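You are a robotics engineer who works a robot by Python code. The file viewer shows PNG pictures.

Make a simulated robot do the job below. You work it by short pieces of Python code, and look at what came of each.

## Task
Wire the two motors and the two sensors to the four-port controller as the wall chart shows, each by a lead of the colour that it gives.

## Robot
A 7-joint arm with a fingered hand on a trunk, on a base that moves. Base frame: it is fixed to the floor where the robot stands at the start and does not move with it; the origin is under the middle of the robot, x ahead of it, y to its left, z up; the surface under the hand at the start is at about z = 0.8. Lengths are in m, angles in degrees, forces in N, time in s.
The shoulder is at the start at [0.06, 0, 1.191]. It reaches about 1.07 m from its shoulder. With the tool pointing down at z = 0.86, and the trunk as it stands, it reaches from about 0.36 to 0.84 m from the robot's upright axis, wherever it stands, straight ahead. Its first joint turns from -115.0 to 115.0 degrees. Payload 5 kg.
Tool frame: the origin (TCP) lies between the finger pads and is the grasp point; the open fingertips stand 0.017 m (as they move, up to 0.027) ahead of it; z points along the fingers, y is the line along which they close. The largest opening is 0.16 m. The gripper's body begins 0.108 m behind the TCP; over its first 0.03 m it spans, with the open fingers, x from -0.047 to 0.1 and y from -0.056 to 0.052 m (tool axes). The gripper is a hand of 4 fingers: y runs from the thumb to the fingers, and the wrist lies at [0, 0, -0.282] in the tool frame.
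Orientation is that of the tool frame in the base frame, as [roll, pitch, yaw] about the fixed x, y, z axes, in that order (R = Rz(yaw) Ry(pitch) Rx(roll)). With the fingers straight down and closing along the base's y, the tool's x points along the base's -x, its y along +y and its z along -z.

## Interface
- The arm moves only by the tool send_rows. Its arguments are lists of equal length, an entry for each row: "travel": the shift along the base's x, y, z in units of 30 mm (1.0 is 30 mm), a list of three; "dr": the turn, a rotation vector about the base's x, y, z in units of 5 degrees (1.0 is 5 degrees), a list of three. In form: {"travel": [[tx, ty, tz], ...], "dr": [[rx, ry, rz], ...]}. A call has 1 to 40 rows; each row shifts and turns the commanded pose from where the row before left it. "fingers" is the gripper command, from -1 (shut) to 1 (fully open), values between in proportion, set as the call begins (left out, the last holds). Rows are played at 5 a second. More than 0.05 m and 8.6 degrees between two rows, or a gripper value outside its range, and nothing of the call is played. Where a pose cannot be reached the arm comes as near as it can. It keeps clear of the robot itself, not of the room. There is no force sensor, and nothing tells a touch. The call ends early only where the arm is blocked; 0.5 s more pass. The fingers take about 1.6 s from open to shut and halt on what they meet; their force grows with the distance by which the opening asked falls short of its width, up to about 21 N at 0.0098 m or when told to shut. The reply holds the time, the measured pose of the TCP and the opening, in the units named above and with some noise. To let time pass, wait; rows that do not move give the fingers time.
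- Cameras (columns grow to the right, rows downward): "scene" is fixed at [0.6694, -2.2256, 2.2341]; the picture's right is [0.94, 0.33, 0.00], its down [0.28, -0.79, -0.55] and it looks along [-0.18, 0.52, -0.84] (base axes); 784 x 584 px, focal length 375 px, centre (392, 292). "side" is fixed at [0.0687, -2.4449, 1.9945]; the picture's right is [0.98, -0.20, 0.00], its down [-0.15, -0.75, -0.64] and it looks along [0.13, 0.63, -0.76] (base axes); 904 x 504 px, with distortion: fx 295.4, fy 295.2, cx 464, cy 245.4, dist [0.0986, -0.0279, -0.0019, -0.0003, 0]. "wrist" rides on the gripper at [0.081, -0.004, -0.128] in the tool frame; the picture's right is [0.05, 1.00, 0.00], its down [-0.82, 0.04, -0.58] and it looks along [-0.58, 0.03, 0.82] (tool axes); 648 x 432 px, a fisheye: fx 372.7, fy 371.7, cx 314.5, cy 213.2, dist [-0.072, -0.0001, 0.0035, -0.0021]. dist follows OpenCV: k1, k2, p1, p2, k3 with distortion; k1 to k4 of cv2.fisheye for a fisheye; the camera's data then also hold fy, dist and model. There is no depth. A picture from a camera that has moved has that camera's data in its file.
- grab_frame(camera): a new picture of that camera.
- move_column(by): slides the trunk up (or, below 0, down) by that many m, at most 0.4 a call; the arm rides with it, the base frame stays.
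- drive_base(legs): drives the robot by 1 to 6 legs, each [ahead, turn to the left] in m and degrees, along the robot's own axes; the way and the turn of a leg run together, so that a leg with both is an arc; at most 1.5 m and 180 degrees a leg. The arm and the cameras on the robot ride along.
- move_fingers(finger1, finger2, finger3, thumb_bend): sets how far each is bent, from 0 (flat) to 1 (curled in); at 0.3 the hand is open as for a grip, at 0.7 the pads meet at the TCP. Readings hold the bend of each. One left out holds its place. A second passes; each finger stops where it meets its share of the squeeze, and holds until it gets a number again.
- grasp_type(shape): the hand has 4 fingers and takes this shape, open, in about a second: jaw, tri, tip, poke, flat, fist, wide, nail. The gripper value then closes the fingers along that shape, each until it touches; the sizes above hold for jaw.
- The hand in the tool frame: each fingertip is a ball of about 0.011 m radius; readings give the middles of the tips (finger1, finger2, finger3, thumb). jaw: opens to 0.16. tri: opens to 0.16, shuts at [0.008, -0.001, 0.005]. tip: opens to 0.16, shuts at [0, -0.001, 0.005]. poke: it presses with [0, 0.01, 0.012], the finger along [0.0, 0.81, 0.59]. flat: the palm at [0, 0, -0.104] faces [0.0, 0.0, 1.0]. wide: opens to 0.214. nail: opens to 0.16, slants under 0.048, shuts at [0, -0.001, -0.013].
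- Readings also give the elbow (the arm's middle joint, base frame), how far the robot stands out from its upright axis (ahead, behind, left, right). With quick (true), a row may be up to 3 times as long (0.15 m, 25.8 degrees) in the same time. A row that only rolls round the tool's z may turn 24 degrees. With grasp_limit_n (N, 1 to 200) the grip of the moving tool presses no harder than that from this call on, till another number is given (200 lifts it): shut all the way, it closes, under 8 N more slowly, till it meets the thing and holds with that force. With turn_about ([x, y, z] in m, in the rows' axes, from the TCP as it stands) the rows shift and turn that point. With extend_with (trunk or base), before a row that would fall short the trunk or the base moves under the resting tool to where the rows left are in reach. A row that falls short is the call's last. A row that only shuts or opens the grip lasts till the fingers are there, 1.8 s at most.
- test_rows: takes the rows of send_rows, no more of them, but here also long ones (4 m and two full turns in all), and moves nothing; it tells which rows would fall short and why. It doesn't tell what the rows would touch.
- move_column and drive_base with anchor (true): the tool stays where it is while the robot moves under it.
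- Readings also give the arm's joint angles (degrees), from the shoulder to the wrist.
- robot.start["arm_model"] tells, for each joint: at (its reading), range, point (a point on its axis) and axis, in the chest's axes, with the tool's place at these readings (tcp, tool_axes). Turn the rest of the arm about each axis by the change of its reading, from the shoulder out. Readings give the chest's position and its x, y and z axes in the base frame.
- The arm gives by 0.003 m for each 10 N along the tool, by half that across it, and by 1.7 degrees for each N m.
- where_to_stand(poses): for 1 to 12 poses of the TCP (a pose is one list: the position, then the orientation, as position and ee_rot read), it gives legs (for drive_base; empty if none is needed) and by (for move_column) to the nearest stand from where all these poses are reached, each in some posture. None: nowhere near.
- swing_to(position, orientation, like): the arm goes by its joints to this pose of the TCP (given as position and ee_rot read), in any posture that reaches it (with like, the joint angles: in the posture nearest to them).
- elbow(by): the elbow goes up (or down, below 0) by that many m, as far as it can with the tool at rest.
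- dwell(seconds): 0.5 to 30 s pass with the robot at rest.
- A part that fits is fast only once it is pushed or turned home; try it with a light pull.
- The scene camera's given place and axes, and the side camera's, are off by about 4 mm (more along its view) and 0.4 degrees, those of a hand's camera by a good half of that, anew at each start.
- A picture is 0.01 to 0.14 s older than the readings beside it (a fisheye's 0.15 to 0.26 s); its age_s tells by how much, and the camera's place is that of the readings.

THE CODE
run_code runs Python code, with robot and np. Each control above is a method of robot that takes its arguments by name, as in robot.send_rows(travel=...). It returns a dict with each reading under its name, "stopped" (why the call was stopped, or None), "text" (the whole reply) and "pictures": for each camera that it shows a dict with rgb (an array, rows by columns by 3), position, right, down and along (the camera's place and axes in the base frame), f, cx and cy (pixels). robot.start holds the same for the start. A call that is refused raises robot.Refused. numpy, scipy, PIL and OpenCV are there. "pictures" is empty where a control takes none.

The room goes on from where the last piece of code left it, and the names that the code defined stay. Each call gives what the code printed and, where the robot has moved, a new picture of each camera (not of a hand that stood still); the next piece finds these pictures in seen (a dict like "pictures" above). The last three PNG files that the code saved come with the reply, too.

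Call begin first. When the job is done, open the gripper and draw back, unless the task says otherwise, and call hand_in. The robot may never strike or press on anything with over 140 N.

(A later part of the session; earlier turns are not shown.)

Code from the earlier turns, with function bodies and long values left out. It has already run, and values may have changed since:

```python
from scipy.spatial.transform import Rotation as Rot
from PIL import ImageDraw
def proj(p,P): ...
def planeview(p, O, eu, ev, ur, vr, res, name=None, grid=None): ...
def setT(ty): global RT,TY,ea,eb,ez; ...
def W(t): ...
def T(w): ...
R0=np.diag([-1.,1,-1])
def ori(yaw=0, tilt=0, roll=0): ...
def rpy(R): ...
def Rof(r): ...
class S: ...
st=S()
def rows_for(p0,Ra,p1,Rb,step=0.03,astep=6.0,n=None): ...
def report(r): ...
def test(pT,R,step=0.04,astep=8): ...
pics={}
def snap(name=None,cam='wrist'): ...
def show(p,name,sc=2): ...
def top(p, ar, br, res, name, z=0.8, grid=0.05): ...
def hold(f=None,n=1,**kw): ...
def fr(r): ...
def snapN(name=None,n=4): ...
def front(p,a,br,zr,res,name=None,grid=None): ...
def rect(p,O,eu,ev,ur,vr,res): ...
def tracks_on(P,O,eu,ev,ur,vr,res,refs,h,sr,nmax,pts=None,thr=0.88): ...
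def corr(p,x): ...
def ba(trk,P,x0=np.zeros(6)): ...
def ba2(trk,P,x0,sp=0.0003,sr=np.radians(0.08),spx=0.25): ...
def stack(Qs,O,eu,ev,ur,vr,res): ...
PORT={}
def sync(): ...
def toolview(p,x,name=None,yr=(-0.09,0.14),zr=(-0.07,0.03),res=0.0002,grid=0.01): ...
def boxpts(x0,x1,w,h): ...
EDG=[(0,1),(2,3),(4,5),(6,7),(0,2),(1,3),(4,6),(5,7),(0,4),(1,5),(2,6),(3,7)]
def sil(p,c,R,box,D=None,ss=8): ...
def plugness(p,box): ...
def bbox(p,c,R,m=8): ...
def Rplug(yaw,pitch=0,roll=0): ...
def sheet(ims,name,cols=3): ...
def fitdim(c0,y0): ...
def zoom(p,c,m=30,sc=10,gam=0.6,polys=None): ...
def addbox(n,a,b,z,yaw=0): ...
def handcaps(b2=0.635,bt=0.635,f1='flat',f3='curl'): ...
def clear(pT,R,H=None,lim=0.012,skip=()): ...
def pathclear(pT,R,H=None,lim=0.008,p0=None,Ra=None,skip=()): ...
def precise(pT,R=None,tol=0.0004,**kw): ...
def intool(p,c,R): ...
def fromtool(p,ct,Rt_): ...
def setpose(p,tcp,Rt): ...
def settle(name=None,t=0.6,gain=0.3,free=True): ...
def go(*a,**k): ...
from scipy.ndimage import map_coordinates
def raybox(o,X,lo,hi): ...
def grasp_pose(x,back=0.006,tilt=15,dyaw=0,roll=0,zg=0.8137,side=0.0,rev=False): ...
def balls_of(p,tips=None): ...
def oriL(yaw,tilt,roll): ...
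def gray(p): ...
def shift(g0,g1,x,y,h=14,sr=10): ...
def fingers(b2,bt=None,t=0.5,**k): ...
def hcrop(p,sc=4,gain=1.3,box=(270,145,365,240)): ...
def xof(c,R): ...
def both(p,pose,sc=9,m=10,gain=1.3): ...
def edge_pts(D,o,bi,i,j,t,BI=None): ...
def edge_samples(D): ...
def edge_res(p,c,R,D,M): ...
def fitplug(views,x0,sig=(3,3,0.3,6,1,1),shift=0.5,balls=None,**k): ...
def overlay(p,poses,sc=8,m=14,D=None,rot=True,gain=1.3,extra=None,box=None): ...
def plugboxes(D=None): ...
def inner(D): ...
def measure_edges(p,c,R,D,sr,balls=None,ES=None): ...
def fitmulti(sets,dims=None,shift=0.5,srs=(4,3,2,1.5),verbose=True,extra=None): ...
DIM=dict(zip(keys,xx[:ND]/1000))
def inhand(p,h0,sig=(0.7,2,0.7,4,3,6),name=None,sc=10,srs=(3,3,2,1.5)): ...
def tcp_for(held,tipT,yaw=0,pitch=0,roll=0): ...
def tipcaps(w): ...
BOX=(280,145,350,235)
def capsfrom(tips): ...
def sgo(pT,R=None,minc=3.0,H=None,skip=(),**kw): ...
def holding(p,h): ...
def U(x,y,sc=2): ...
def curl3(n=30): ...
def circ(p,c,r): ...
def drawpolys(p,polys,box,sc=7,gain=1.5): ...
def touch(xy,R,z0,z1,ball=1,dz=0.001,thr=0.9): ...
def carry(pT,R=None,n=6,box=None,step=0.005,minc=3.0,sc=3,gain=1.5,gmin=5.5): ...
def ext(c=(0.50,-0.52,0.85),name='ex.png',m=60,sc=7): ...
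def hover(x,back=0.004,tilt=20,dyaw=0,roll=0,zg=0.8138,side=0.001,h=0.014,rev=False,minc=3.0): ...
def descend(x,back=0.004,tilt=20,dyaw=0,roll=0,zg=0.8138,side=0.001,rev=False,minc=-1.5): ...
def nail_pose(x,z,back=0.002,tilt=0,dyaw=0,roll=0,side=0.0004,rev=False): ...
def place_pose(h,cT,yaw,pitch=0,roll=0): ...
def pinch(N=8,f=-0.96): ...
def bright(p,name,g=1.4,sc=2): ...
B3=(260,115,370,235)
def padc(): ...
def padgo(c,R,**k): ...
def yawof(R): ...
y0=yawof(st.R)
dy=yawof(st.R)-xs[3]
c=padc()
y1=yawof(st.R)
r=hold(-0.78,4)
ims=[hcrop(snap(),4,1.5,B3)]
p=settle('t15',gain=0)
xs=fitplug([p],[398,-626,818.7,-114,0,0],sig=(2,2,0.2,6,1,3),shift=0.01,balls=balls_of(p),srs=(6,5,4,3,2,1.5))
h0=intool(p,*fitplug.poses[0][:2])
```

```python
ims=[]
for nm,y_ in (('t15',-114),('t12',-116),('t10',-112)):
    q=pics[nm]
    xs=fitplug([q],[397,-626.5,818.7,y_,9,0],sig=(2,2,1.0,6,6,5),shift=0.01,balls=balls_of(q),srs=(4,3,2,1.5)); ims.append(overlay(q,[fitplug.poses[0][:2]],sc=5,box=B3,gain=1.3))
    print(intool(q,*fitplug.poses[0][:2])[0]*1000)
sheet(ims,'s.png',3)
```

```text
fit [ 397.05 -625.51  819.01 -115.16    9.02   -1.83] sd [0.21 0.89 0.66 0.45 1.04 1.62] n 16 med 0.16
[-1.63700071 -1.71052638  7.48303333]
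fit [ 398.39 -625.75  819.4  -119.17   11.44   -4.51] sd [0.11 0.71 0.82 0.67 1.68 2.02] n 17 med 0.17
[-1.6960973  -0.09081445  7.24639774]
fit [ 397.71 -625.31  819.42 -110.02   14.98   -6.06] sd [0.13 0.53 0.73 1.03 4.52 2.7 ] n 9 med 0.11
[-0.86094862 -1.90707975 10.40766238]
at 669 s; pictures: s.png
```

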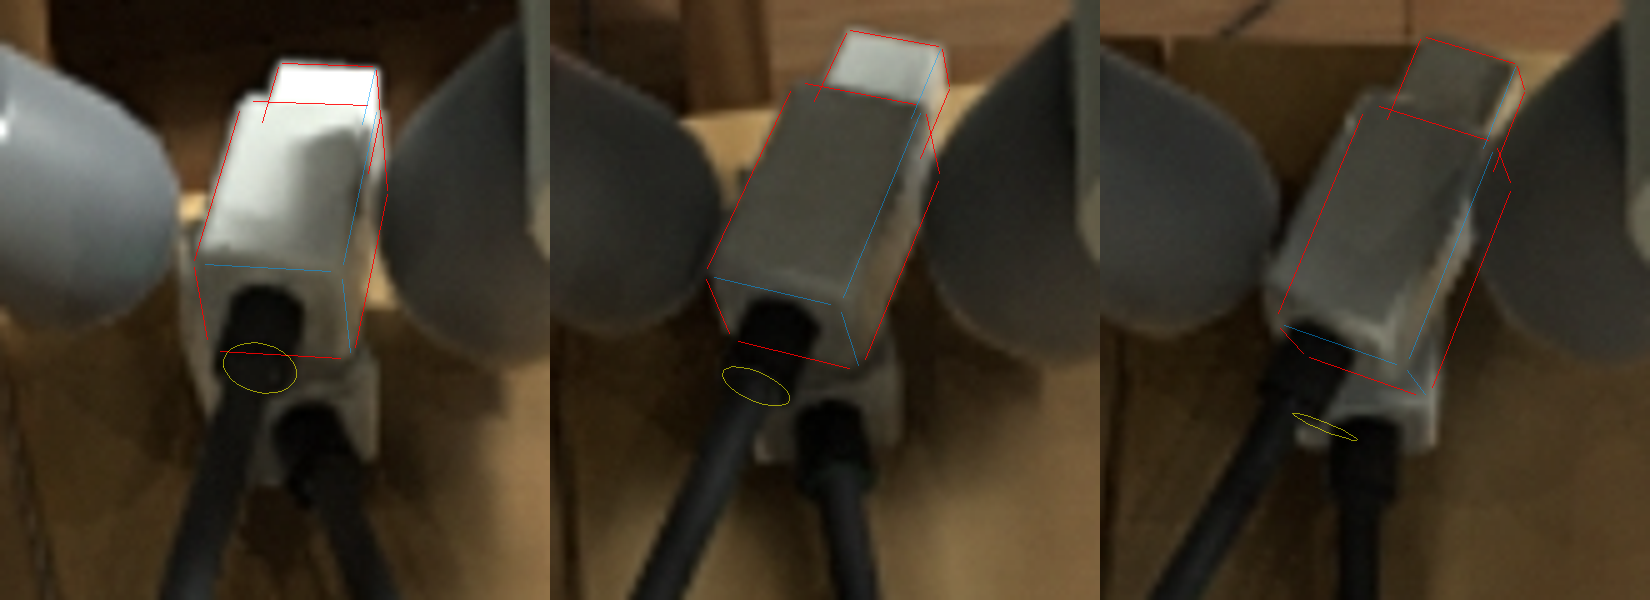

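```python
c=padc(); y1=-110
padgo([c[0]-0.0005,c[1]+0.0017,0.8205],ori(y1,31,3),step=0.001,astep=2,minc=0); p=settle('t16',gain=0); ims=[hcrop(p,4,1.4,B3)]
xs=fitplug([p],[397,-625.5,819,-115,8,-1],sig=(2,2,0.7,6,4,4),shift=0.01,balls=balls_of(p),srs=(4,3,2,1.5)); ims.append(overlay(p,[fitplug.poses[0][:2]],sc=4,box=B3,gain=1.4))
h0=intool(p,*fitplug.poses[0][:2]); print(h0[0]*1000,'dyaw',yawof(st.R)-xs[3])
pinch(8); ims.append(hcrop(snap(),4,1.4,B3))
ims+=carry(T(st.p)+[0,0,0.012],n=2,box=B3,sc=4,step=0.003,minc=-3,gain=1.4,gmin=1.5)
p=settle('t17'); hD=inhand(p,h0,sig=(2,2,1,6,4,5),srs=(5,4,3,2,1.5)); ims.append(overlay(p,[fitplug.poses[0][:2]],sc=4,box=B3,gain=1.4))
sheet(ims,'s.png',3)
```

```text
clear {'f2/table': 8.0, 'th/table': 5.1}
t16 T [ 0.3995 -0.6193  0.8249] dev [-0.2 -0.5  0.3] rot [ 0.2 -0.2 -0.1] f2 [0.0003, 0.0196, 0.0056] th [0.0003, -0.0203, 0.0042] J [27, 35, 7, 115, -70, 50, 35]
fit [ 396.99 -626.43  819.56 -114.93    6.24   -0.59] sd [0.27 0.87 0.46 0.45 0.87 1.32] n 17 med 0.2
[-3.74088513 -0.23203944  8.45542862] dyaw 3.1241634850414215
w 0.0099 bend [0.13, 0.68, 0.12, 0.68] tips [[0.0308, 0.1109, -0.0041], [0.0005, 0.0147, 0.0063], [-0.0303, 0.1129, -0.0052], [0.0001, -0.0174, 0.0044]] None
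w 0.1258 bend [0.06, 0.68, 0.05, 0.67] tips [[0.0294, 0.1198, -0.0111], [0.0005, 0.0147, 0.0063], [-0.0302, 0.1212, -0.0126], [0.0001, -0.0174, 0.0044]] None
w 0.1303 bend [0.02, 0.68, 0.0, 0.67] tips [[0.0297, 0.1238, -0.0143], [0.0005, 0.0147, 0.0063], [-0.0303, 0.1256, -0.0149], [0.0001, -0.0174, 0.0044]] None
clear {'f2/table': 7.2, 'th/table': 5.1}
gaps [np.float64(8.1), np.float64(8.1)] [0.0005 0.0147 0.0063] [ 0.0001 -0.0174  0.0044]
t17 T [ 0.3994 -0.6189  0.8368] dev [-0.4  0.4 -0.1] rot [ 0.2 -0.3  0. ] f2 [0.0005, 0.0147, 0.0063] th [0.0001, -0.0174, 0.0044] J [27, 34, 7, 115, -69, 51, 33]
fit [ 397.47 -625.37  831.89 -115.73    7.58    1.51] sd [0.33 1.22 0.64 0.98 0.79 2.04] n 9 med 0.18
in tool mm [-3.33  0.11  7.64] yaw,pitch,roll vs hand [ -5.7 -22.7  -4.6]
at 677 s; pictures: scene, wrist, side, s.png
```

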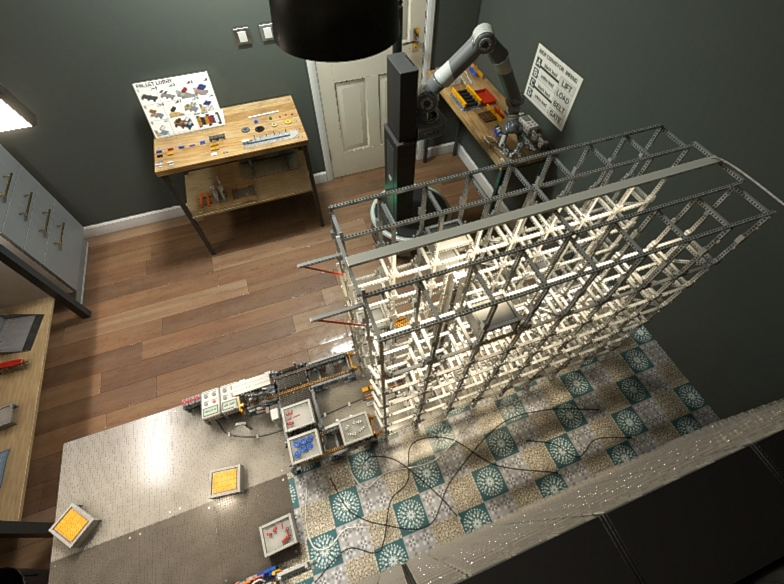

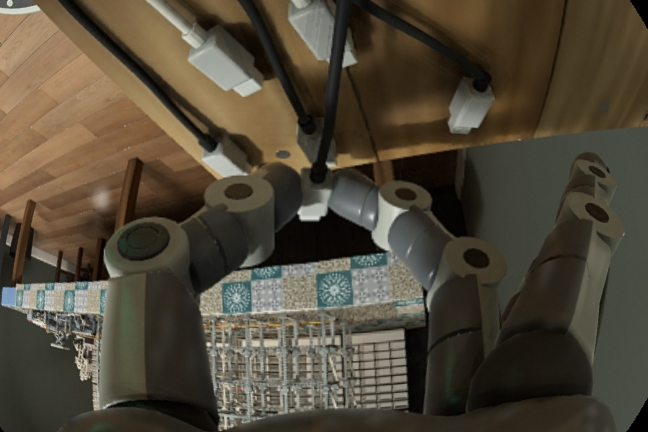

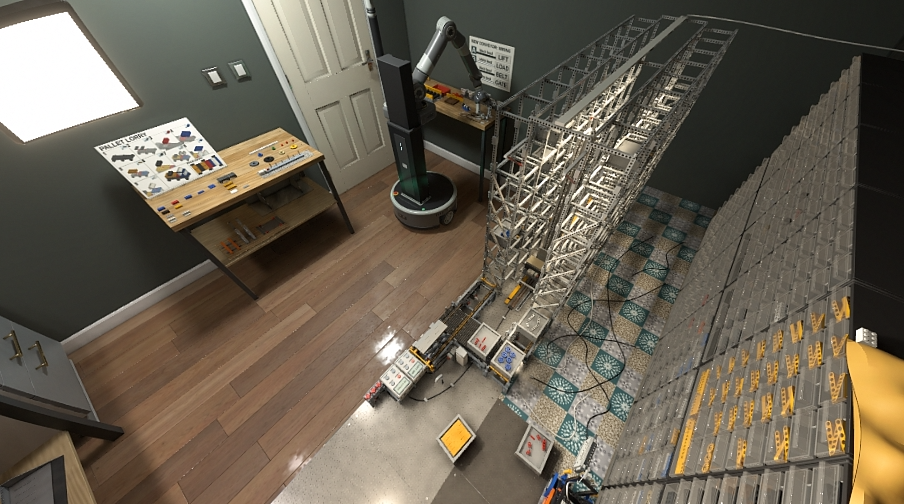

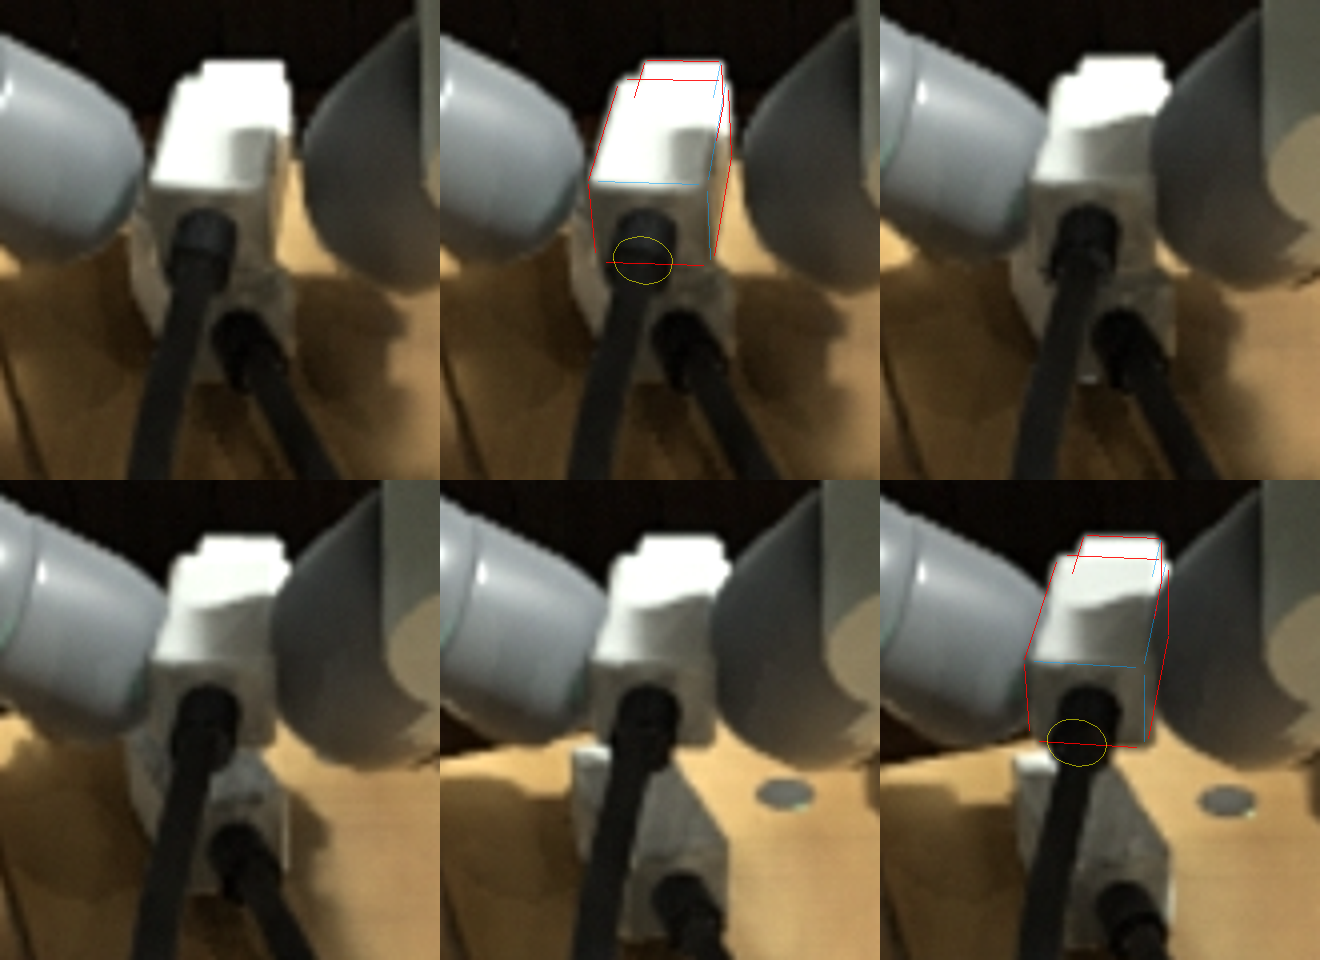

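```python
ims=carry([0.41,-0.61,0.875],ori(-105,23,3),n=2,box=BOX,sc=3,gain=1.2,gmin=1.5)
if carry.ok: ims+=carry([0.455,-0.57,0.885],ori(-45,23,3),n=2,box=BOX,sc=3,gain=1.2,gmin=1.5)
if carry.ok: ims+=carry([0.52,-0.52,0.865],ori(3,23,3),n=3,box=BOX,sc=3,gain=1.2,gmin=1.5)
p=settle('t18'); hD=inhand(p,hD,sig=(1,1,1,4,3,4),srs=(4,3,2,1.5)); ims.append(overlay(p,[fitplug.poses[0][:2]],sc=3,box=BOX,gain=1.2))
if carry.ok:
    B=[]
    for i in range(30):
        r=robot.move_fingers(finger3=1.0); st.last=r; B.append(r['bend'][2])
        if 0.6<r['bend'][2]<0.85: ims.append(hcrop(snap(),3,1.2,BOX))
        if r['bend'][2]>0.985: break
    print(B); fr(r)
p=settle('t19'); hD=inhand(p,hD,sig=(1,1,1,4,3,4),srs=(4,3,2,1.5)); ims.append(overlay(p,[fitplug.poses[0][:2]],sc=3,box=BOX,gain=1.2))
sheet(ims,'s.png',6); show(p,'w.png',2)
```

```text
gaps [np.float64(8.1), np.float64(8.1)] [0.0005 0.0147 0.0063] [ 0.0001 -0.0174  0.0044]
gaps [np.float64(8.1), np.float64(8.1)] [0.0005 0.0147 0.0063] [ 0.0001 -0.0174  0.0044]
gaps [np.float64(8.1), np.float64(8.1), np.float64(8.1)] [0.0005 0.0147 0.0063] [ 0.0001 -0.0174  0.0044]
t18 T [ 0.5195 -0.5199  0.8647] dev [-0.9  0.2 -0.6] rot [-0.1 -0.1  0.1] f2 [0.0005, 0.0147, 0.0063] th [0.0001, -0.0174, 0.0044] J [73, 42, 55, 115, -55, 29, -89]
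fit [ 525.33 -518.32  858.99   -4.24    0.97    1.97] sd [0.79 0.3  0.56 1.   1.03 2.4 ] n 9 med 0.14
in tool mm [-3.12  0.98  7.63] yaw,pitch,roll vs hand [ -7.9 -21.6  -4. ]
[0.18, 0.3, 0.39, 0.47, 0.55, 0.63, 0.71, 0.76, 0.78, 0.8, 0.81, 0.83, 0.85, 0.87, 0.89, 0.91, 0.93, 0.94, 0.96, 0.98, 0.99]
w 0.1324 bend [0.0, 0.68, 0.99, 0.67] tips [[0.0307, 0.1258, -0.0165], [0.0005, 0.0147, 0.0063], [-0.0292, -0.0262, -0.0502], [0.0001, -0.0174, 0.0044]] None
t19 T [ 0.5194 -0.5199  0.8647] dev [-0.7  0.1 -0.3] rot [-0.1 -0.1  0.1] f2 [0.0005, 0.0147, 0.0063] th [0.0001, -0.0174, 0.0044] J [73, 42, 55, 115, -55, 29, -89]
fit [ 524.75 -519.    859.24   -2.63    2.01   -1.19] sd [0.75 0.17 0.55 0.69 0.75 2.02] n 8 med 0.24
in tool mm [-2.83  0.32  7.14] yaw,pitch,roll vs hand [ -6.  -20.7  -6.4]
at 714 s; pictures: scene, wrist, side, s.png, w.png
```

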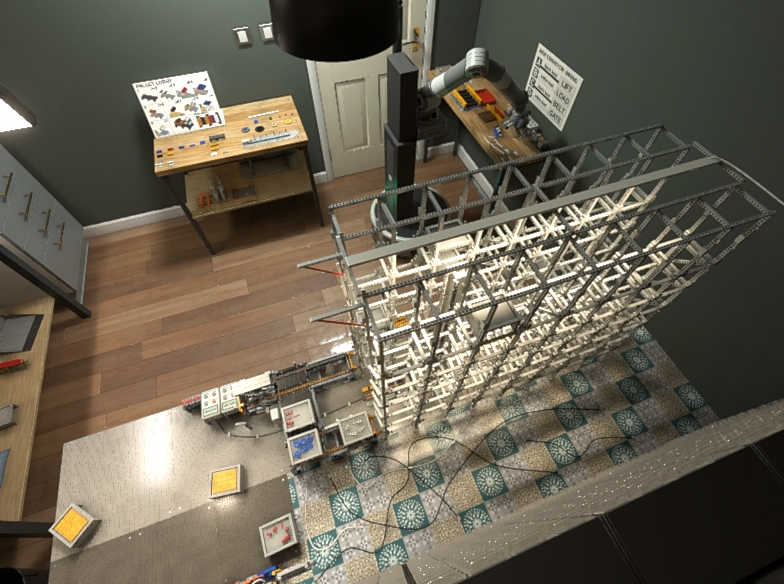

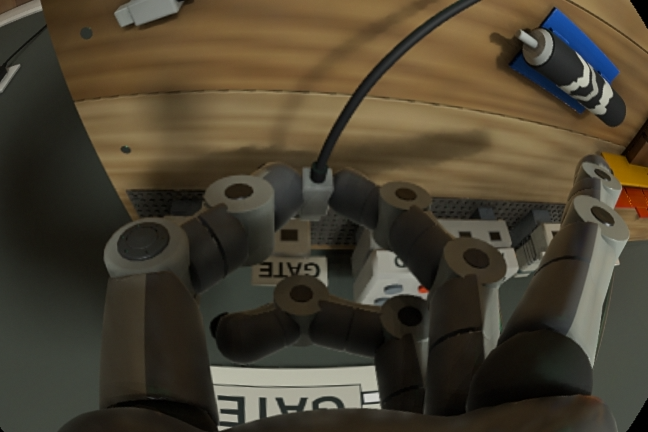

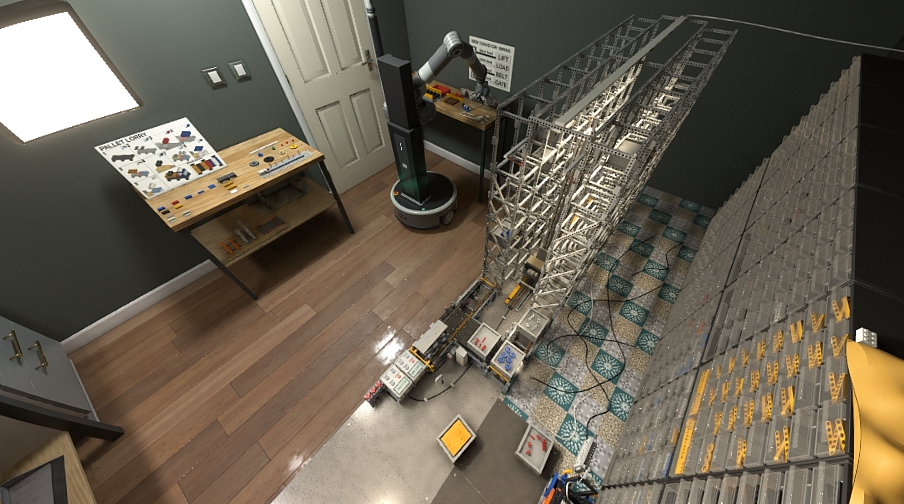

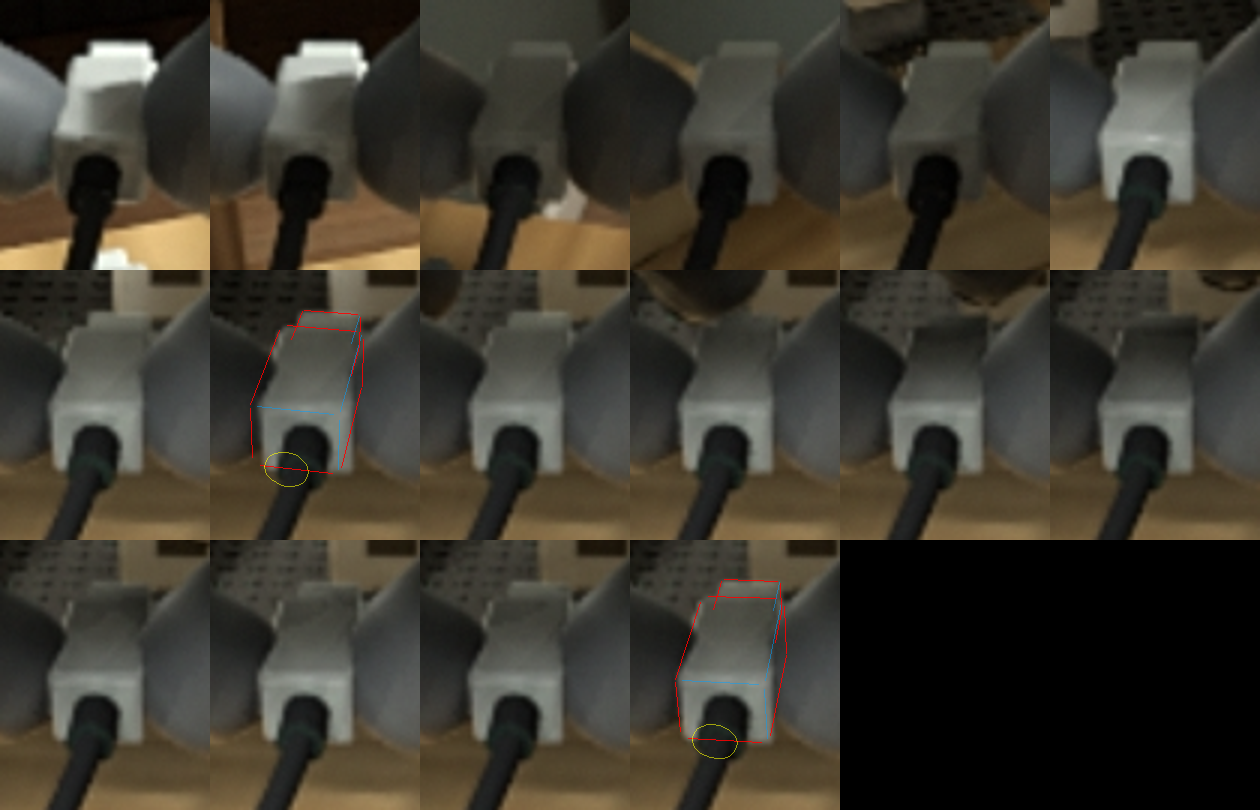

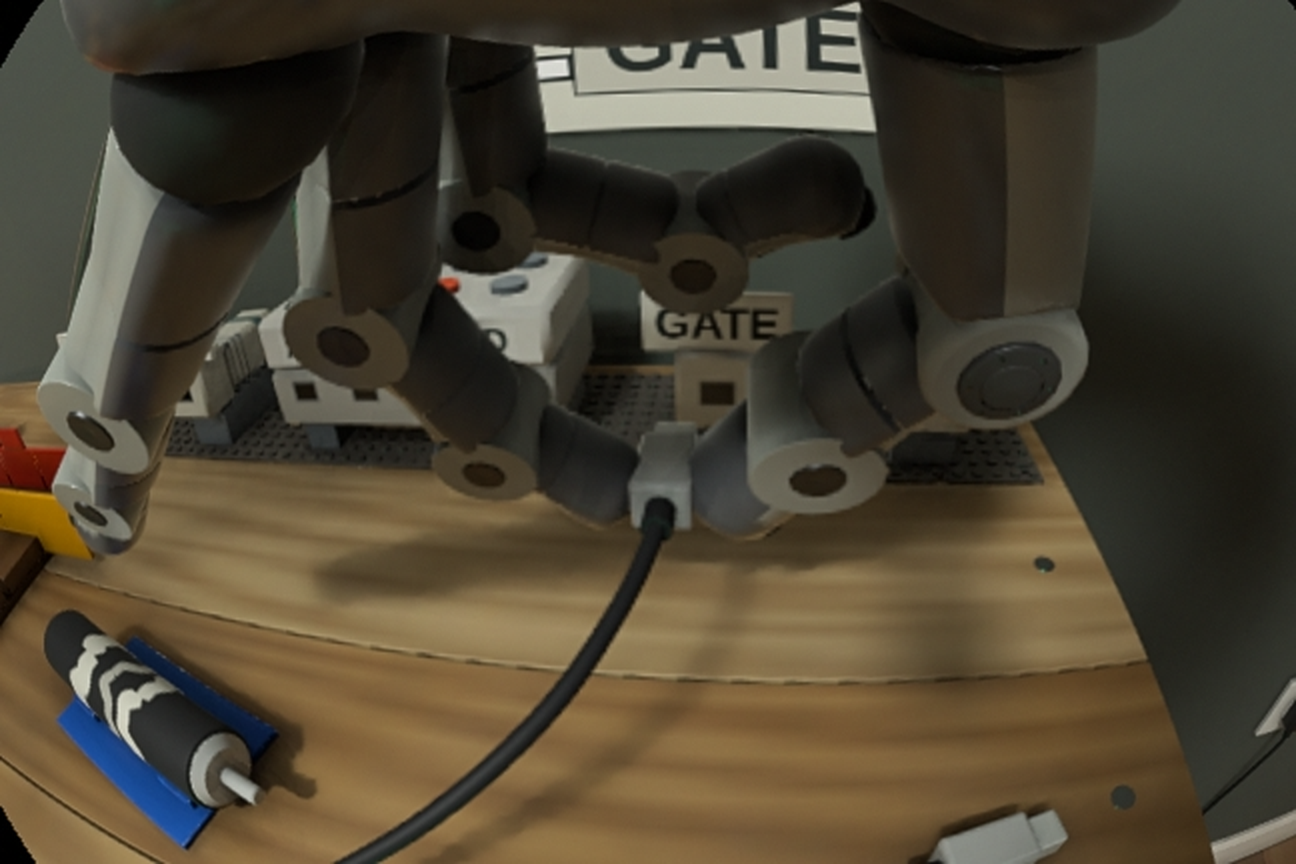

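```python
def samples2(D,o,inn=True):
    BI=inner(D); PB=plugboxes(D); S=[]
    for bi in (0,1):
        for i,j in EDG:
            if bi==1 and i<4 and j<4: continue
            e=BI[bi][j]-BI[bi][i]; Ln=np.linalg.norm(e); n=max(2,int(round(Ln/0.0022)))
            t=(np.arange(n)+0.5)/n
            if bi==1 and abs(e[0])>1e-6: t=t[t>0.2]
            X,kind,ff=edge_pts(D,o,bi,i,j,t,BI)
            if kind=='hid' or (kind=='in' and not(inn and bi==0 and i<4 and j<4)): continue
            for x_ in X:
                if bi==1 and raybox(o,x_[None],PB[0].min(0)+0.0003,PB[0].max(0)-0.0003)[0]: continue
                xf=(o+(x_-o)*1.3)[None]
                w=1.0 if kind=='sil' else 0.35
                if bi==0 and raybox(o,xf,PB[1].min(0)-[0,0.0002,0.0002],PB[1].max(0)+0.0002)[0]: w=0.3
                if raybox(o,xf,np.array([-D['L']/2-0.014,-0.0042,-0.0033]),np.array([-D['L']/2,0.0042,0.0033]))[0]: continue
                S.append((x_,e/Ln,w))
    if o[0]<-D['L']/2-0.02:
        v=o[1:]/np.linalg.norm(o[1:]); a0=np.arctan2(v[1],v[0])
        for a in a0+np.radians([-80,-55,-28,0,28,55,80]):
            S.append((np.array([-D['L']/2,RB*np.cos(a),RB*np.sin(a)]),np.array([0,-np.sin(a),np.cos(a)]),0.8))
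        for sg in (-1,1):
            a=a0+sg*np.pi/2
            for xx in (0.002,0.004): S.append((np.array([-D['L']/2-xx,RB*np.cos(a),RB*np.sin(a)]),np.array([1.,0,0]),0.7))
    return np.array([s[0] for s in S]),np.array([s[1] for s in S]),np.array([s[2] for s in S])
RB=0.003
def meas2(p,c,R,sr,hand=True,amin=None):
    o=R.T@(p['position']-c); X,E,w=samples2(DIM,o); Xw=X@R.T+c; img=p['rgb'].astype(np.float32)
    vis=np.ones(len(X),bool)
    if amin is not None: vis&=(Xw@ea)<amin
    if hand:
        t=p['tips']; d=Xw-p['position']; Ld=np.linalg.norm(d,axis=1); d=d/Ld[:,None]
        for tc,br in ((t[1],0.0108),(t[3],0.0128)):
            v=p['tcp']+p['Rt']@tc-p['position']; s_=d@v; pe=np.linalg.norm(v-s_[:,None]*d,axis=1)
            ent=s_-np.sqrt(np.maximum(br**2-pe**2,0)); vis&=~((pe<br)&(ent<Ld+0.0005))&~(np.abs(pe-br+0.0005)<0.0007)
    uv=proj(p,Xw); tg=proj(p,Xw+(E@R.T)*1e-4)-uv; ln=np.linalg.norm(tg,axis=1); tg/=ln[:,None]; nr=np.c_[-tg[:,1],tg[:,0]]
    ss=np.arange(-sr-1,sr+1.01,0.25); out=[]
    for k in np.nonzero(vis)[0]:
        hl=min(1.5,ln[k]*8); q=uv[k]+np.array([-hl,0,hl])[:,None,None]*tg[k]+ss[None,:,None]*nr[k]
        if q[...,0].min()<0 or q[...,1].min()<0 or q[...,0].max()>647 or q[...,1].max()>431: continue
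        prof=np.stack([map_coordinates(img[...,c_],[q[...,1],q[...,0]],order=1).mean(0) for c_ in range(3)],1)
        g=np.linalg.norm(prof[8:]-prof[:-8],axis=1); s2=ss[4:-4]; m=np.argmax(g*np.exp(-0.5*(s2/(sr*1.2))**2))
        while 0<m<len(g)-1 and max(g[m-1],g[m+1])>g[m]: m+=1 if g[m+1]>g[m-1] else -1
        if m==0 or m==len(g)-1 or g[m]<7: continue
        off=s2[m]+0.25*0.5*(g[m-1]-g[m+1])/min(g[m-1]-2*g[m]+g[m+1],-1e-6)
        out.append((X[k],nr[k],uv[k]@nr[k]+off,w[k]*min(1,g[m]/25),uv[k]+off*nr[k]))
    return [np.array([o_[i] for o_ in out]) for i in range(5)]
def hvec(h):
    e=Rot.from_matrix(R0@h[1]).as_euler('YZX',degrees=True); return np.r_[h[0]*1000,-e[0],e[1],e[2]]   # x,y,z mm, pitch, yaw, roll (plug frame)
def hmat(v): return np.array(v[:3])/1000,R0.T@Rot.from_euler('YZX',[-v[3],v[4],v[5]],degrees=True).as_matrix()
def fit2(ps,v0,sig,posef,srs=(4,3,2,1.5,1.2),hand=True,amin=None,vs=None):
    v0=np.array(v0,float); v=v0.copy() if vs is None else np.array(vs,float); sig=np.array(sig,float)
    for sr in srs:
        Ms=[meas2(p,*posef(p,v),sr,hand,amin) for p in ps]; n=sum(len(m[0]) for m in Ms)
        def f(z):
            rr=[]
            for p,M in zip(ps,Ms):
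                if len(M[0])==0: continue
                c,R=posef(p,z); rr.append((np.sum(proj(p,M[0]@R.T+c)*M[1],1)-M[2])*M[3]/0.4/len(ps)**0.35)
            return np.r_[np.concatenate(rr),(z-v0)/sig]
        r0=f(v); J=np.array([(f(v+0.02*np.eye(len(v))[i])-r0)/0.02 for i in range(len(v))]).T; w=np.ones(len(r0))
        for it in range(10):
            dx=-np.linalg.solve(J.T@(J*w[:,None]),J.T@(w*r0)); rr=r0+J@dx; w[:n]=1/(1+rr[:n]**2*len(ps)**0.7/(1.5 if sr<3 else 6))
        v=v+dx
    fit2.Ms=Ms; fit2.sd=np.sqrt(np.diag(np.linalg.inv(J.T@(J*w[:,None])))); fit2.n=n; fit2.med=float(np.median(np.abs(rr[:n])))*0.4*len(ps)**0.35
    return v
def hfit(ps,h0,sig=(1,1.5,0.7,4,4,4),quiet=False,**k):
    v=fit2(ps,hvec(h0),sig,lambda p,z:fromtool(p,*hmat(z)),**k)
    if not quiet: print('hand xyz,pitch,yaw,roll',np.round(v,2),'sd',np.round(fit2.sd,2),'n',fit2.n,'med',round(fit2.med,2))
    return hmat(v)
def wfit(ps,x0,sig=(2,2,1,5,4,4),quiet=False,**k):
    v=fit2(ps,x0,sig,lambda p,z:(W(z[:3]/1000),Rplug(*z[3:])),**k)
    if not quiet: print('world abz,yaw,pitch,roll',np.round(v,2),'sd',np.round(fit2.sd,2),'n',fit2.n,'med',round(fit2.med,2))
    return v
def ov2(p,pose,box=None,sc=8,gain=1.4,M=None,extra=None):
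    box=box or BOX; x0,y0,x1,y1=box
    im=overlay(p,[pose],sc=sc,box=box,gain=float(gain),rot=False,extra=extra); d=ImageDraw.Draw(im)
    if M is not None:
        for q in M[4]:
            q=(q-[x0,y0]+0.5)*sc; d.ellipse([q[0]-2,q[1]-2,q[0]+2,q[1]+2],fill=(255,255,0))
    return im.rotate(180)
v0=np.array([-3.3,-0.7,7.8,-22.5,-3,-3]); ims=[]
for nm in ('t17','t18','t19'):
    h=hfit([pics[nm]],hmat(v0)); ims.append(ov2(pics[nm],fromtool(pics[nm],*h),M=fit2.Ms[0]))
hD=hfit([pics[n] for n in ('t17','t18','t19')],hmat(v0))
sheet(ims,'s.png',3)
```

```text
hand xyz,pitch,yaw,roll [ -3.21  -0.14   7.48 -22.98  -4.02  -3.64] sd [0.39 0.07 0.59 0.36 0.34 1.54] n 31 med 0.21
hand xyz,pitch,yaw,roll [ -3.32   0.42   7.7  -21.95  -2.34   0.2 ] sd [0.39 0.08 0.59 0.42 0.58 1.51] n 26 med 0.15
hand xyz,pitch,yaw,roll [ -3.2    0.07   7.36 -21.71  -4.2   -5.76] sd [0.41 0.08 0.61 0.38 0.35 1.9 ] n 30 med 0.12
hand xyz,pitch,yaw,roll [ -3.1   -0.01   7.25 -22.04  -4.07  -4.05] sd [0.39 0.07 0.6  0.36 0.3  1.68] n 86 med 0.15
at 714 s; pictures: s.png
```

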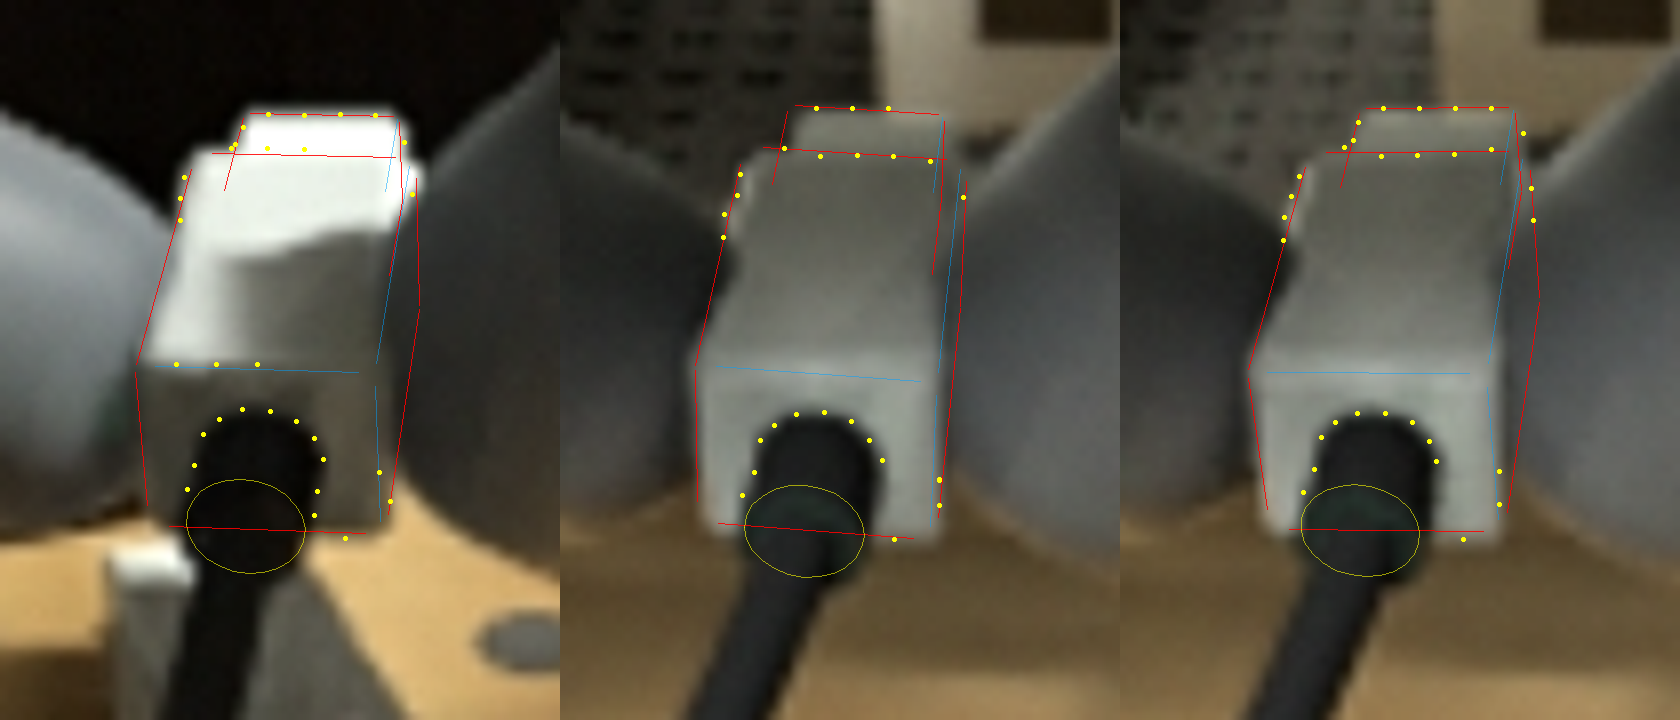

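```python
def portpoly(n,da=0):
    c=PORT[n]; return np.array([W(c+[da,sy*0.0052,sz*0.0039]) for sy,sz in ((1,1),(1,-1),(-1,-1),(-1,1),(1,1))])
gI,R=tcp_for(hD,PORT['A']+[0.0081,0,0]); print(gI,clear(gI,R,capsfrom(st.last['fingertips'])))
g,R=tcp_for(hD,PORT['A']+[-0.012,0,0])
carry([0.54,-0.48,0.89],R,n=1,gmin=1.5)
carry([0.555,g[1],0.89],R,n=2,gmin=1.5)
carry(g,R,n=2,gmin=1.5)
p=settle('a0'); hD=hfit([p],hD,sig=(0.5,0.5,0.3,2,2,2))
B4=(270,150,365,255)
ov2(p,fromtool(p,*hD),box=B4,sc=9,M=fit2.Ms[0],extra=[portpoly('A')]).save('s.png'); show(p,'w.png',2); ext()
```

```text
[ 0.58983866 -0.37058416  0.84203061] {'f2/ctrl': 4.1, 'f3/ctrl': 10.4, 'th/ctrl': 0.6, 'f1/red': 6.9}
gaps [np.float64(8.1)] [0.0005 0.0147 0.0063] [ 0.0001 -0.0174  0.0044]
gaps [np.float64(8.1), np.float64(8.1)] [0.0005 0.0147 0.0063] [ 0.0001 -0.0174  0.0044]
clear {'f1/yel': 6.2}
gaps [np.float64(8.1), np.float64(8.1)] [0.0005 0.0147 0.0063] [ 0.0001 -0.0174  0.0044]
a0 T [ 0.5692 -0.3704  0.8423] dev [-1.   0.4  0.6] rot [-0.3 -0.2 -0.1] f2 [0.0005, 0.0147, 0.0063] th [0.0001, -0.0174, 0.0044] J [48, 41, 46, 114, -62, 25, -63]
hand xyz,pitch,yaw,roll [ -3.05  -0.01   7.18 -21.64  -3.55  -4.3 ] sd [0.19 0.07 0.28 0.33 0.31 1.36] n 31 med 0.14
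at 727 s; pictures: scene, wrist, side, s.png, w.png, ex.png
```

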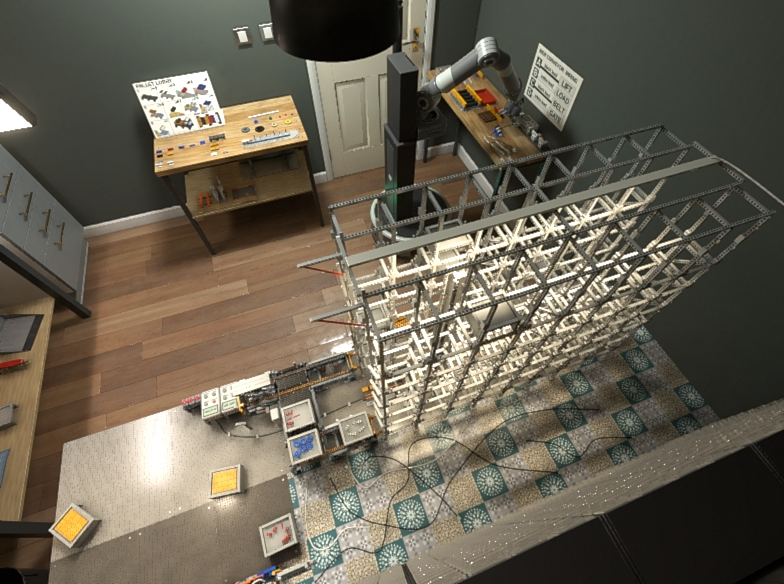

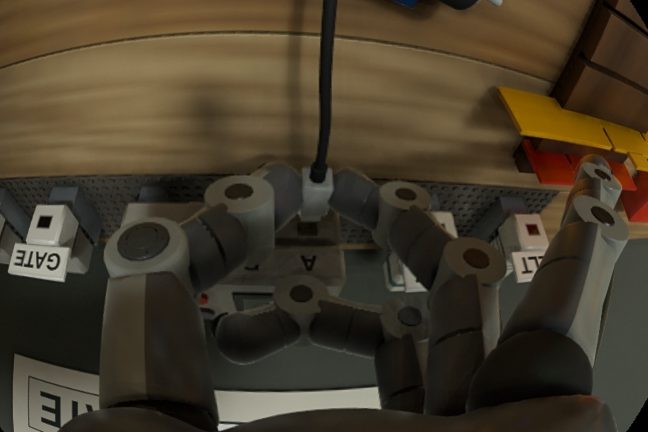

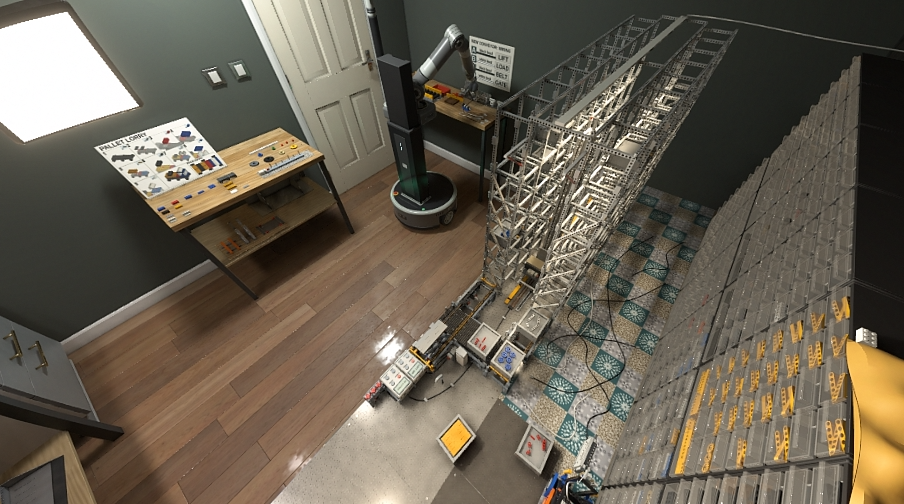

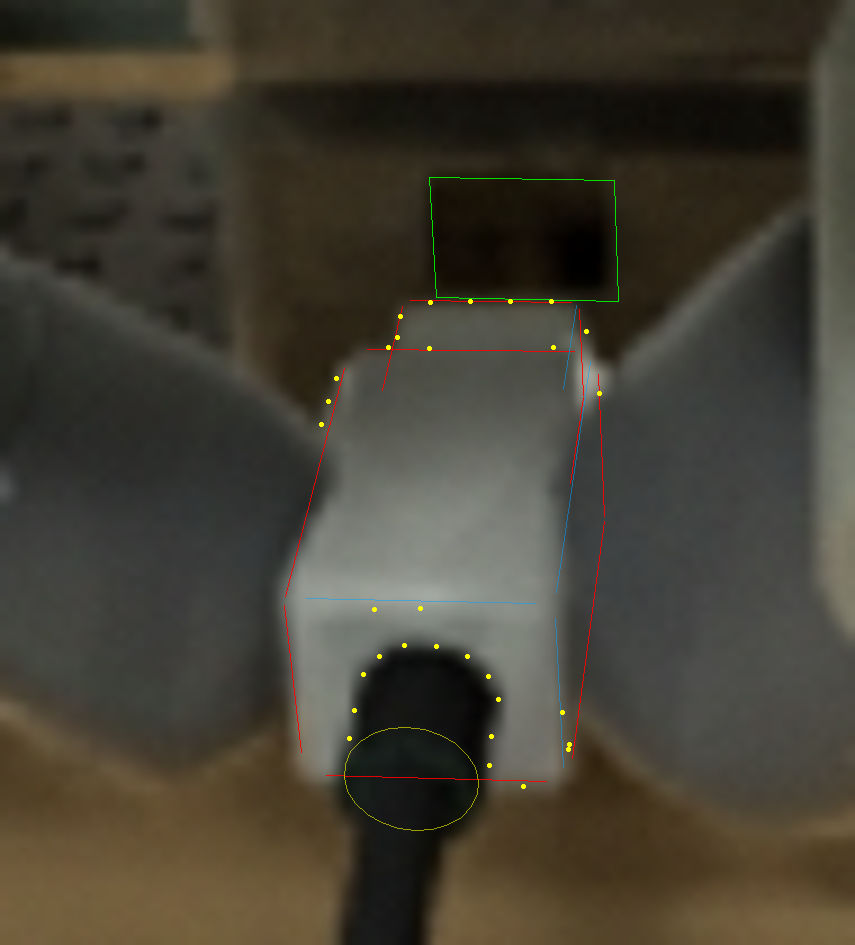

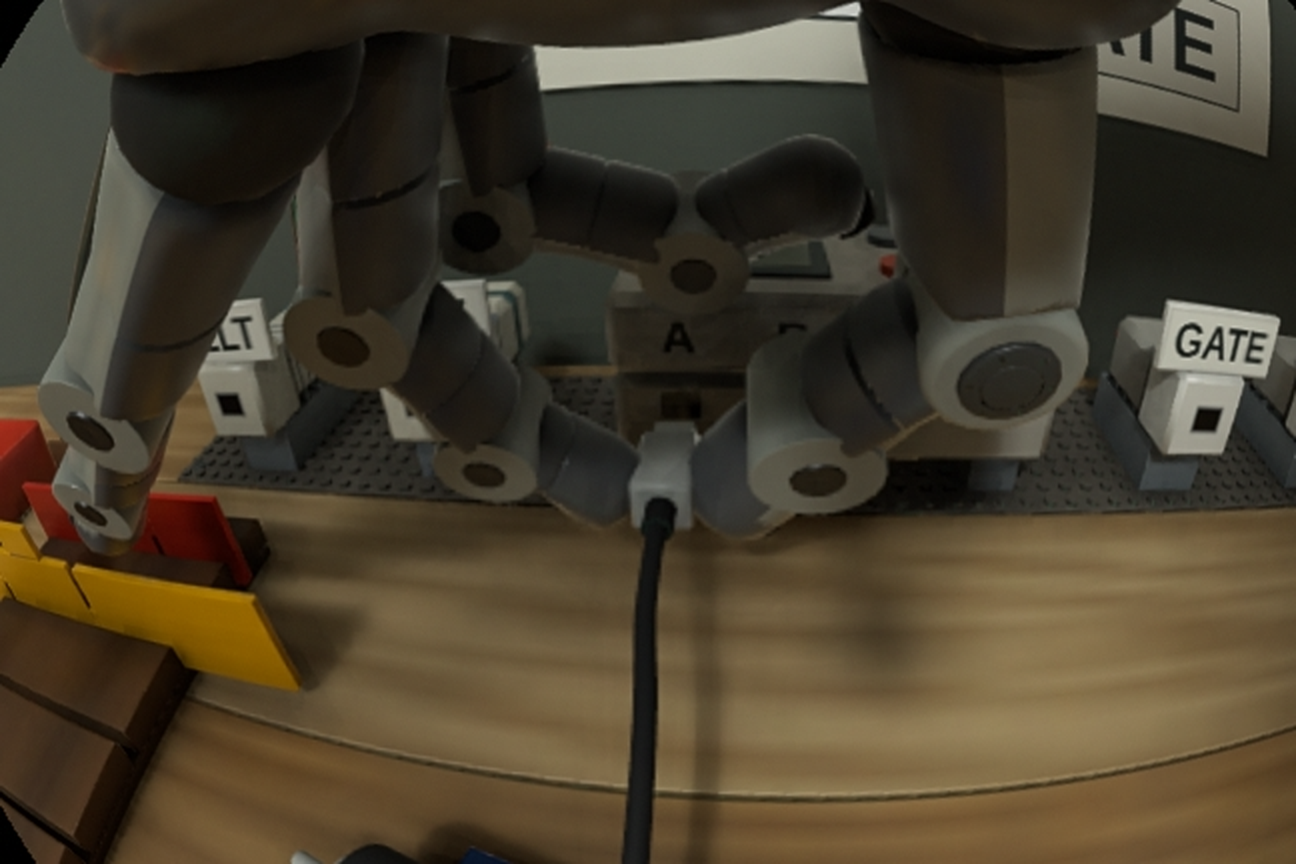

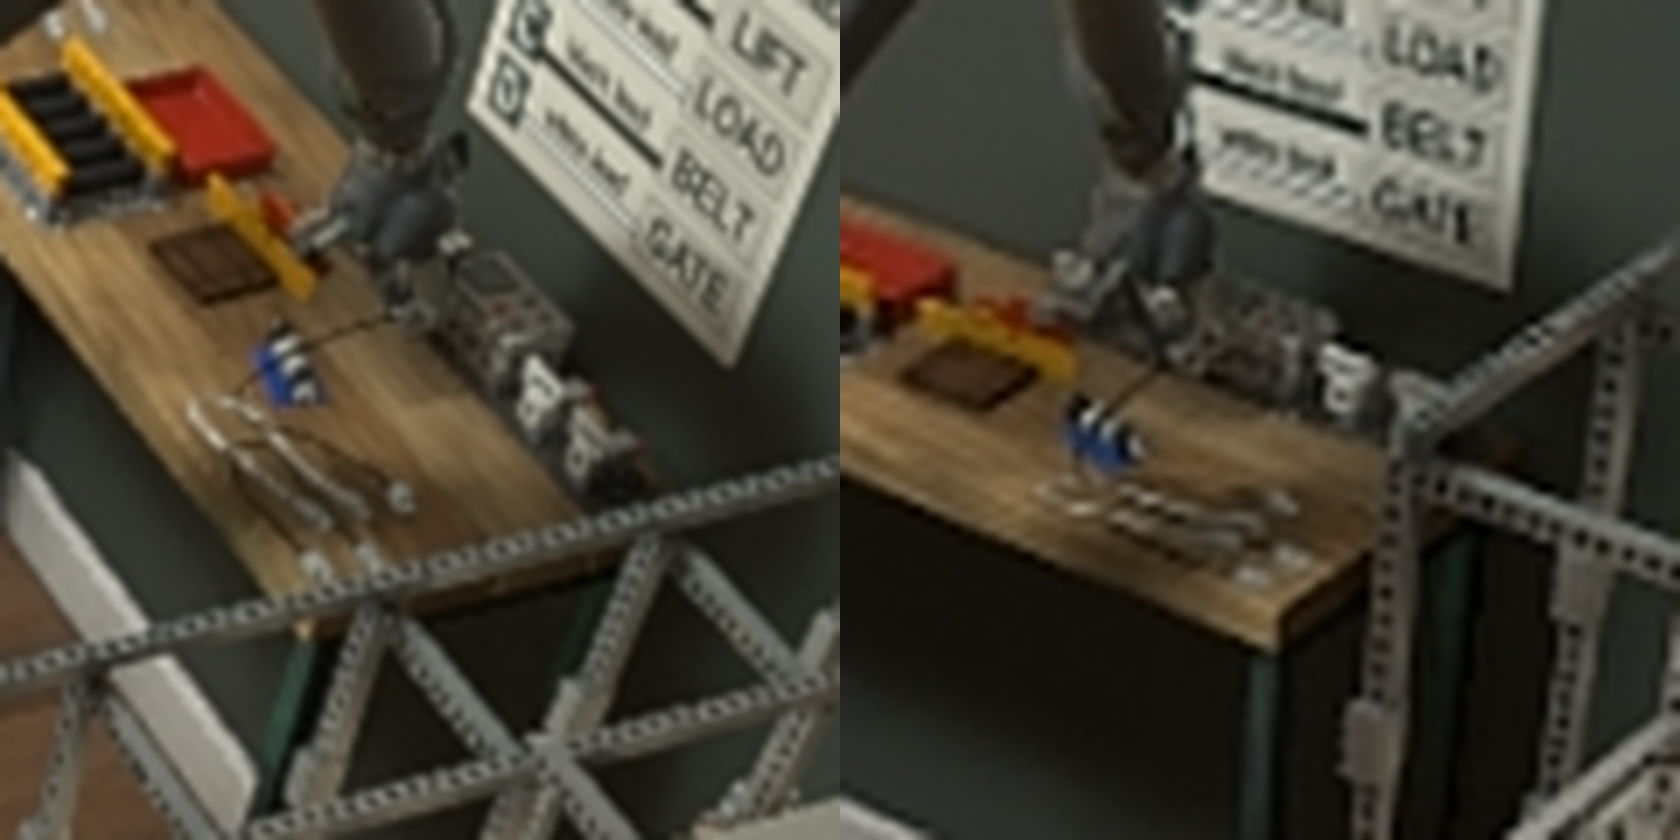

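```python
def avgpic(p,n=3):
    acc=p['rgb'].astype(np.float32)
    for i in range(n): acc=acc+snap()['rgb']
    p['rgb']=np.clip(np.round(acc/(n+1)),0,255).astype(np.uint8); return p
def portoff(p,n,edges='LRT',sr=0.0016,zlo=-0.001):
    c=PORT[n]; img=p['rgb'].astype(np.float32).sum(2); ss=np.arange(-sr-0.0005,sr+0.00051,0.0001); out={}
    for e in edges:
        if e in 'LR': sg=1 if e=='L' else -1; t=np.linspace(zlo,0.003,7); P=c+np.stack([0*t[:,None]+0*ss,sg*(0.0052+ss)+0*t[:,None],t[:,None]+0*ss],-1)
        else: sg=1 if e=='T' else -1; t=np.linspace(-0.004,0.004,11); P=c+np.stack([0*t[:,None]+0*ss,t[:,None]+0*ss,sg*(0.0039+ss)+0*t[:,None]],-1)
        uv=proj(p,P@RT.T); pr=map_coordinates(img,[uv[...,1],uv[...,0]],order=1).mean(0); g=pr[10:]-pr[:-10]; k=np.argmax(g); w=np.clip(g-0.7*g[k],0,None)
        out[e]=(round(sg*float((ss[5:-5]*w).sum()/w.sum())*1000,2),round(float(g[k])))
    return out
def tipof(p,h):
    c,R=fromtool(p,*h); return T(c+R@np.array([DIM['L']/2+DIM['l'],0,0]))
def aim(p,h,n,edges='LRT',zlo=-0.001):
    o=portoff(p,n,edges,zlo=zlo); db=np.mean([o[e][0] for e in 'LR' if e in o]); dz=np.mean([o[e][0] for e in 'TB' if e in o])
    rel=(tipof(p,h)-PORT[n])*1000-[0,db,dz]; x=xof(*fromtool(p,*h))
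    print(' port edges',o,'tip rel',np.round(rel,2),'ypr',np.round(x[3:],1)); return rel
p=avgpic(pics['a0']); rel=aim(p,hD,'A')
g=T(st.p)+np.array([-3-rel[0],-rel[1],-rel[2]])/1000; R=tcp_for(hD,PORT['A'])[1]
sgo(g,R,step=0.003,minc=0); p=avgpic(settle('a1',gain=0)); hD=hfit([p,pics['a0']],hD,sig=(0.3,0.3,0.2,1,1,1)); rel=aim(p,hD,'A',zlo=0.002)
def bigov(p,h,n,box=(280,185,345,245),sc=12,gain=2.2):
    return [hcrop(p,sc,float(gain),box),ov2(p,fromtool(p,*h),box=box,sc=sc,gain=gain,extra=[portpoly(n)])]
sheet(bigov(p,hD,'A'),'s.png',2)
```

```text
port edges {'L': (0.27, 51), 'R': (0.49, 48), 'T': (0.34, 27)} tip rel [-12.56  -0.08   0.22] ypr [ 0.4  0.6 -0.5]
clear {'f1/yel': 6.2}
a1 T [ 0.5789 -0.3705  0.8419] dev [-0.1 -0.2 -0.2] rot [-0.  -0.3 -0. ] f2 [0.0005, 0.0147, 0.0063] th [0.0001, -0.0174, 0.0044] J [48, 42, 47, 112, -62, 27, -65]
hand xyz,pitch,yaw,roll [ -3.02  -0.01   7.14 -21.68  -3.54  -4.26] sd [0.13 0.06 0.18 0.29 0.25 0.85] n 61 med 0.13
 port edges {'L': (0.25, 20), 'R': (0.16, 23), 'T': (-0.12, 25)} tip rel [-2.92 -0.13  0.12] ypr [-0.   0.3  0. ]
at 728 s; pictures: scene, wrist, side, s.png
```

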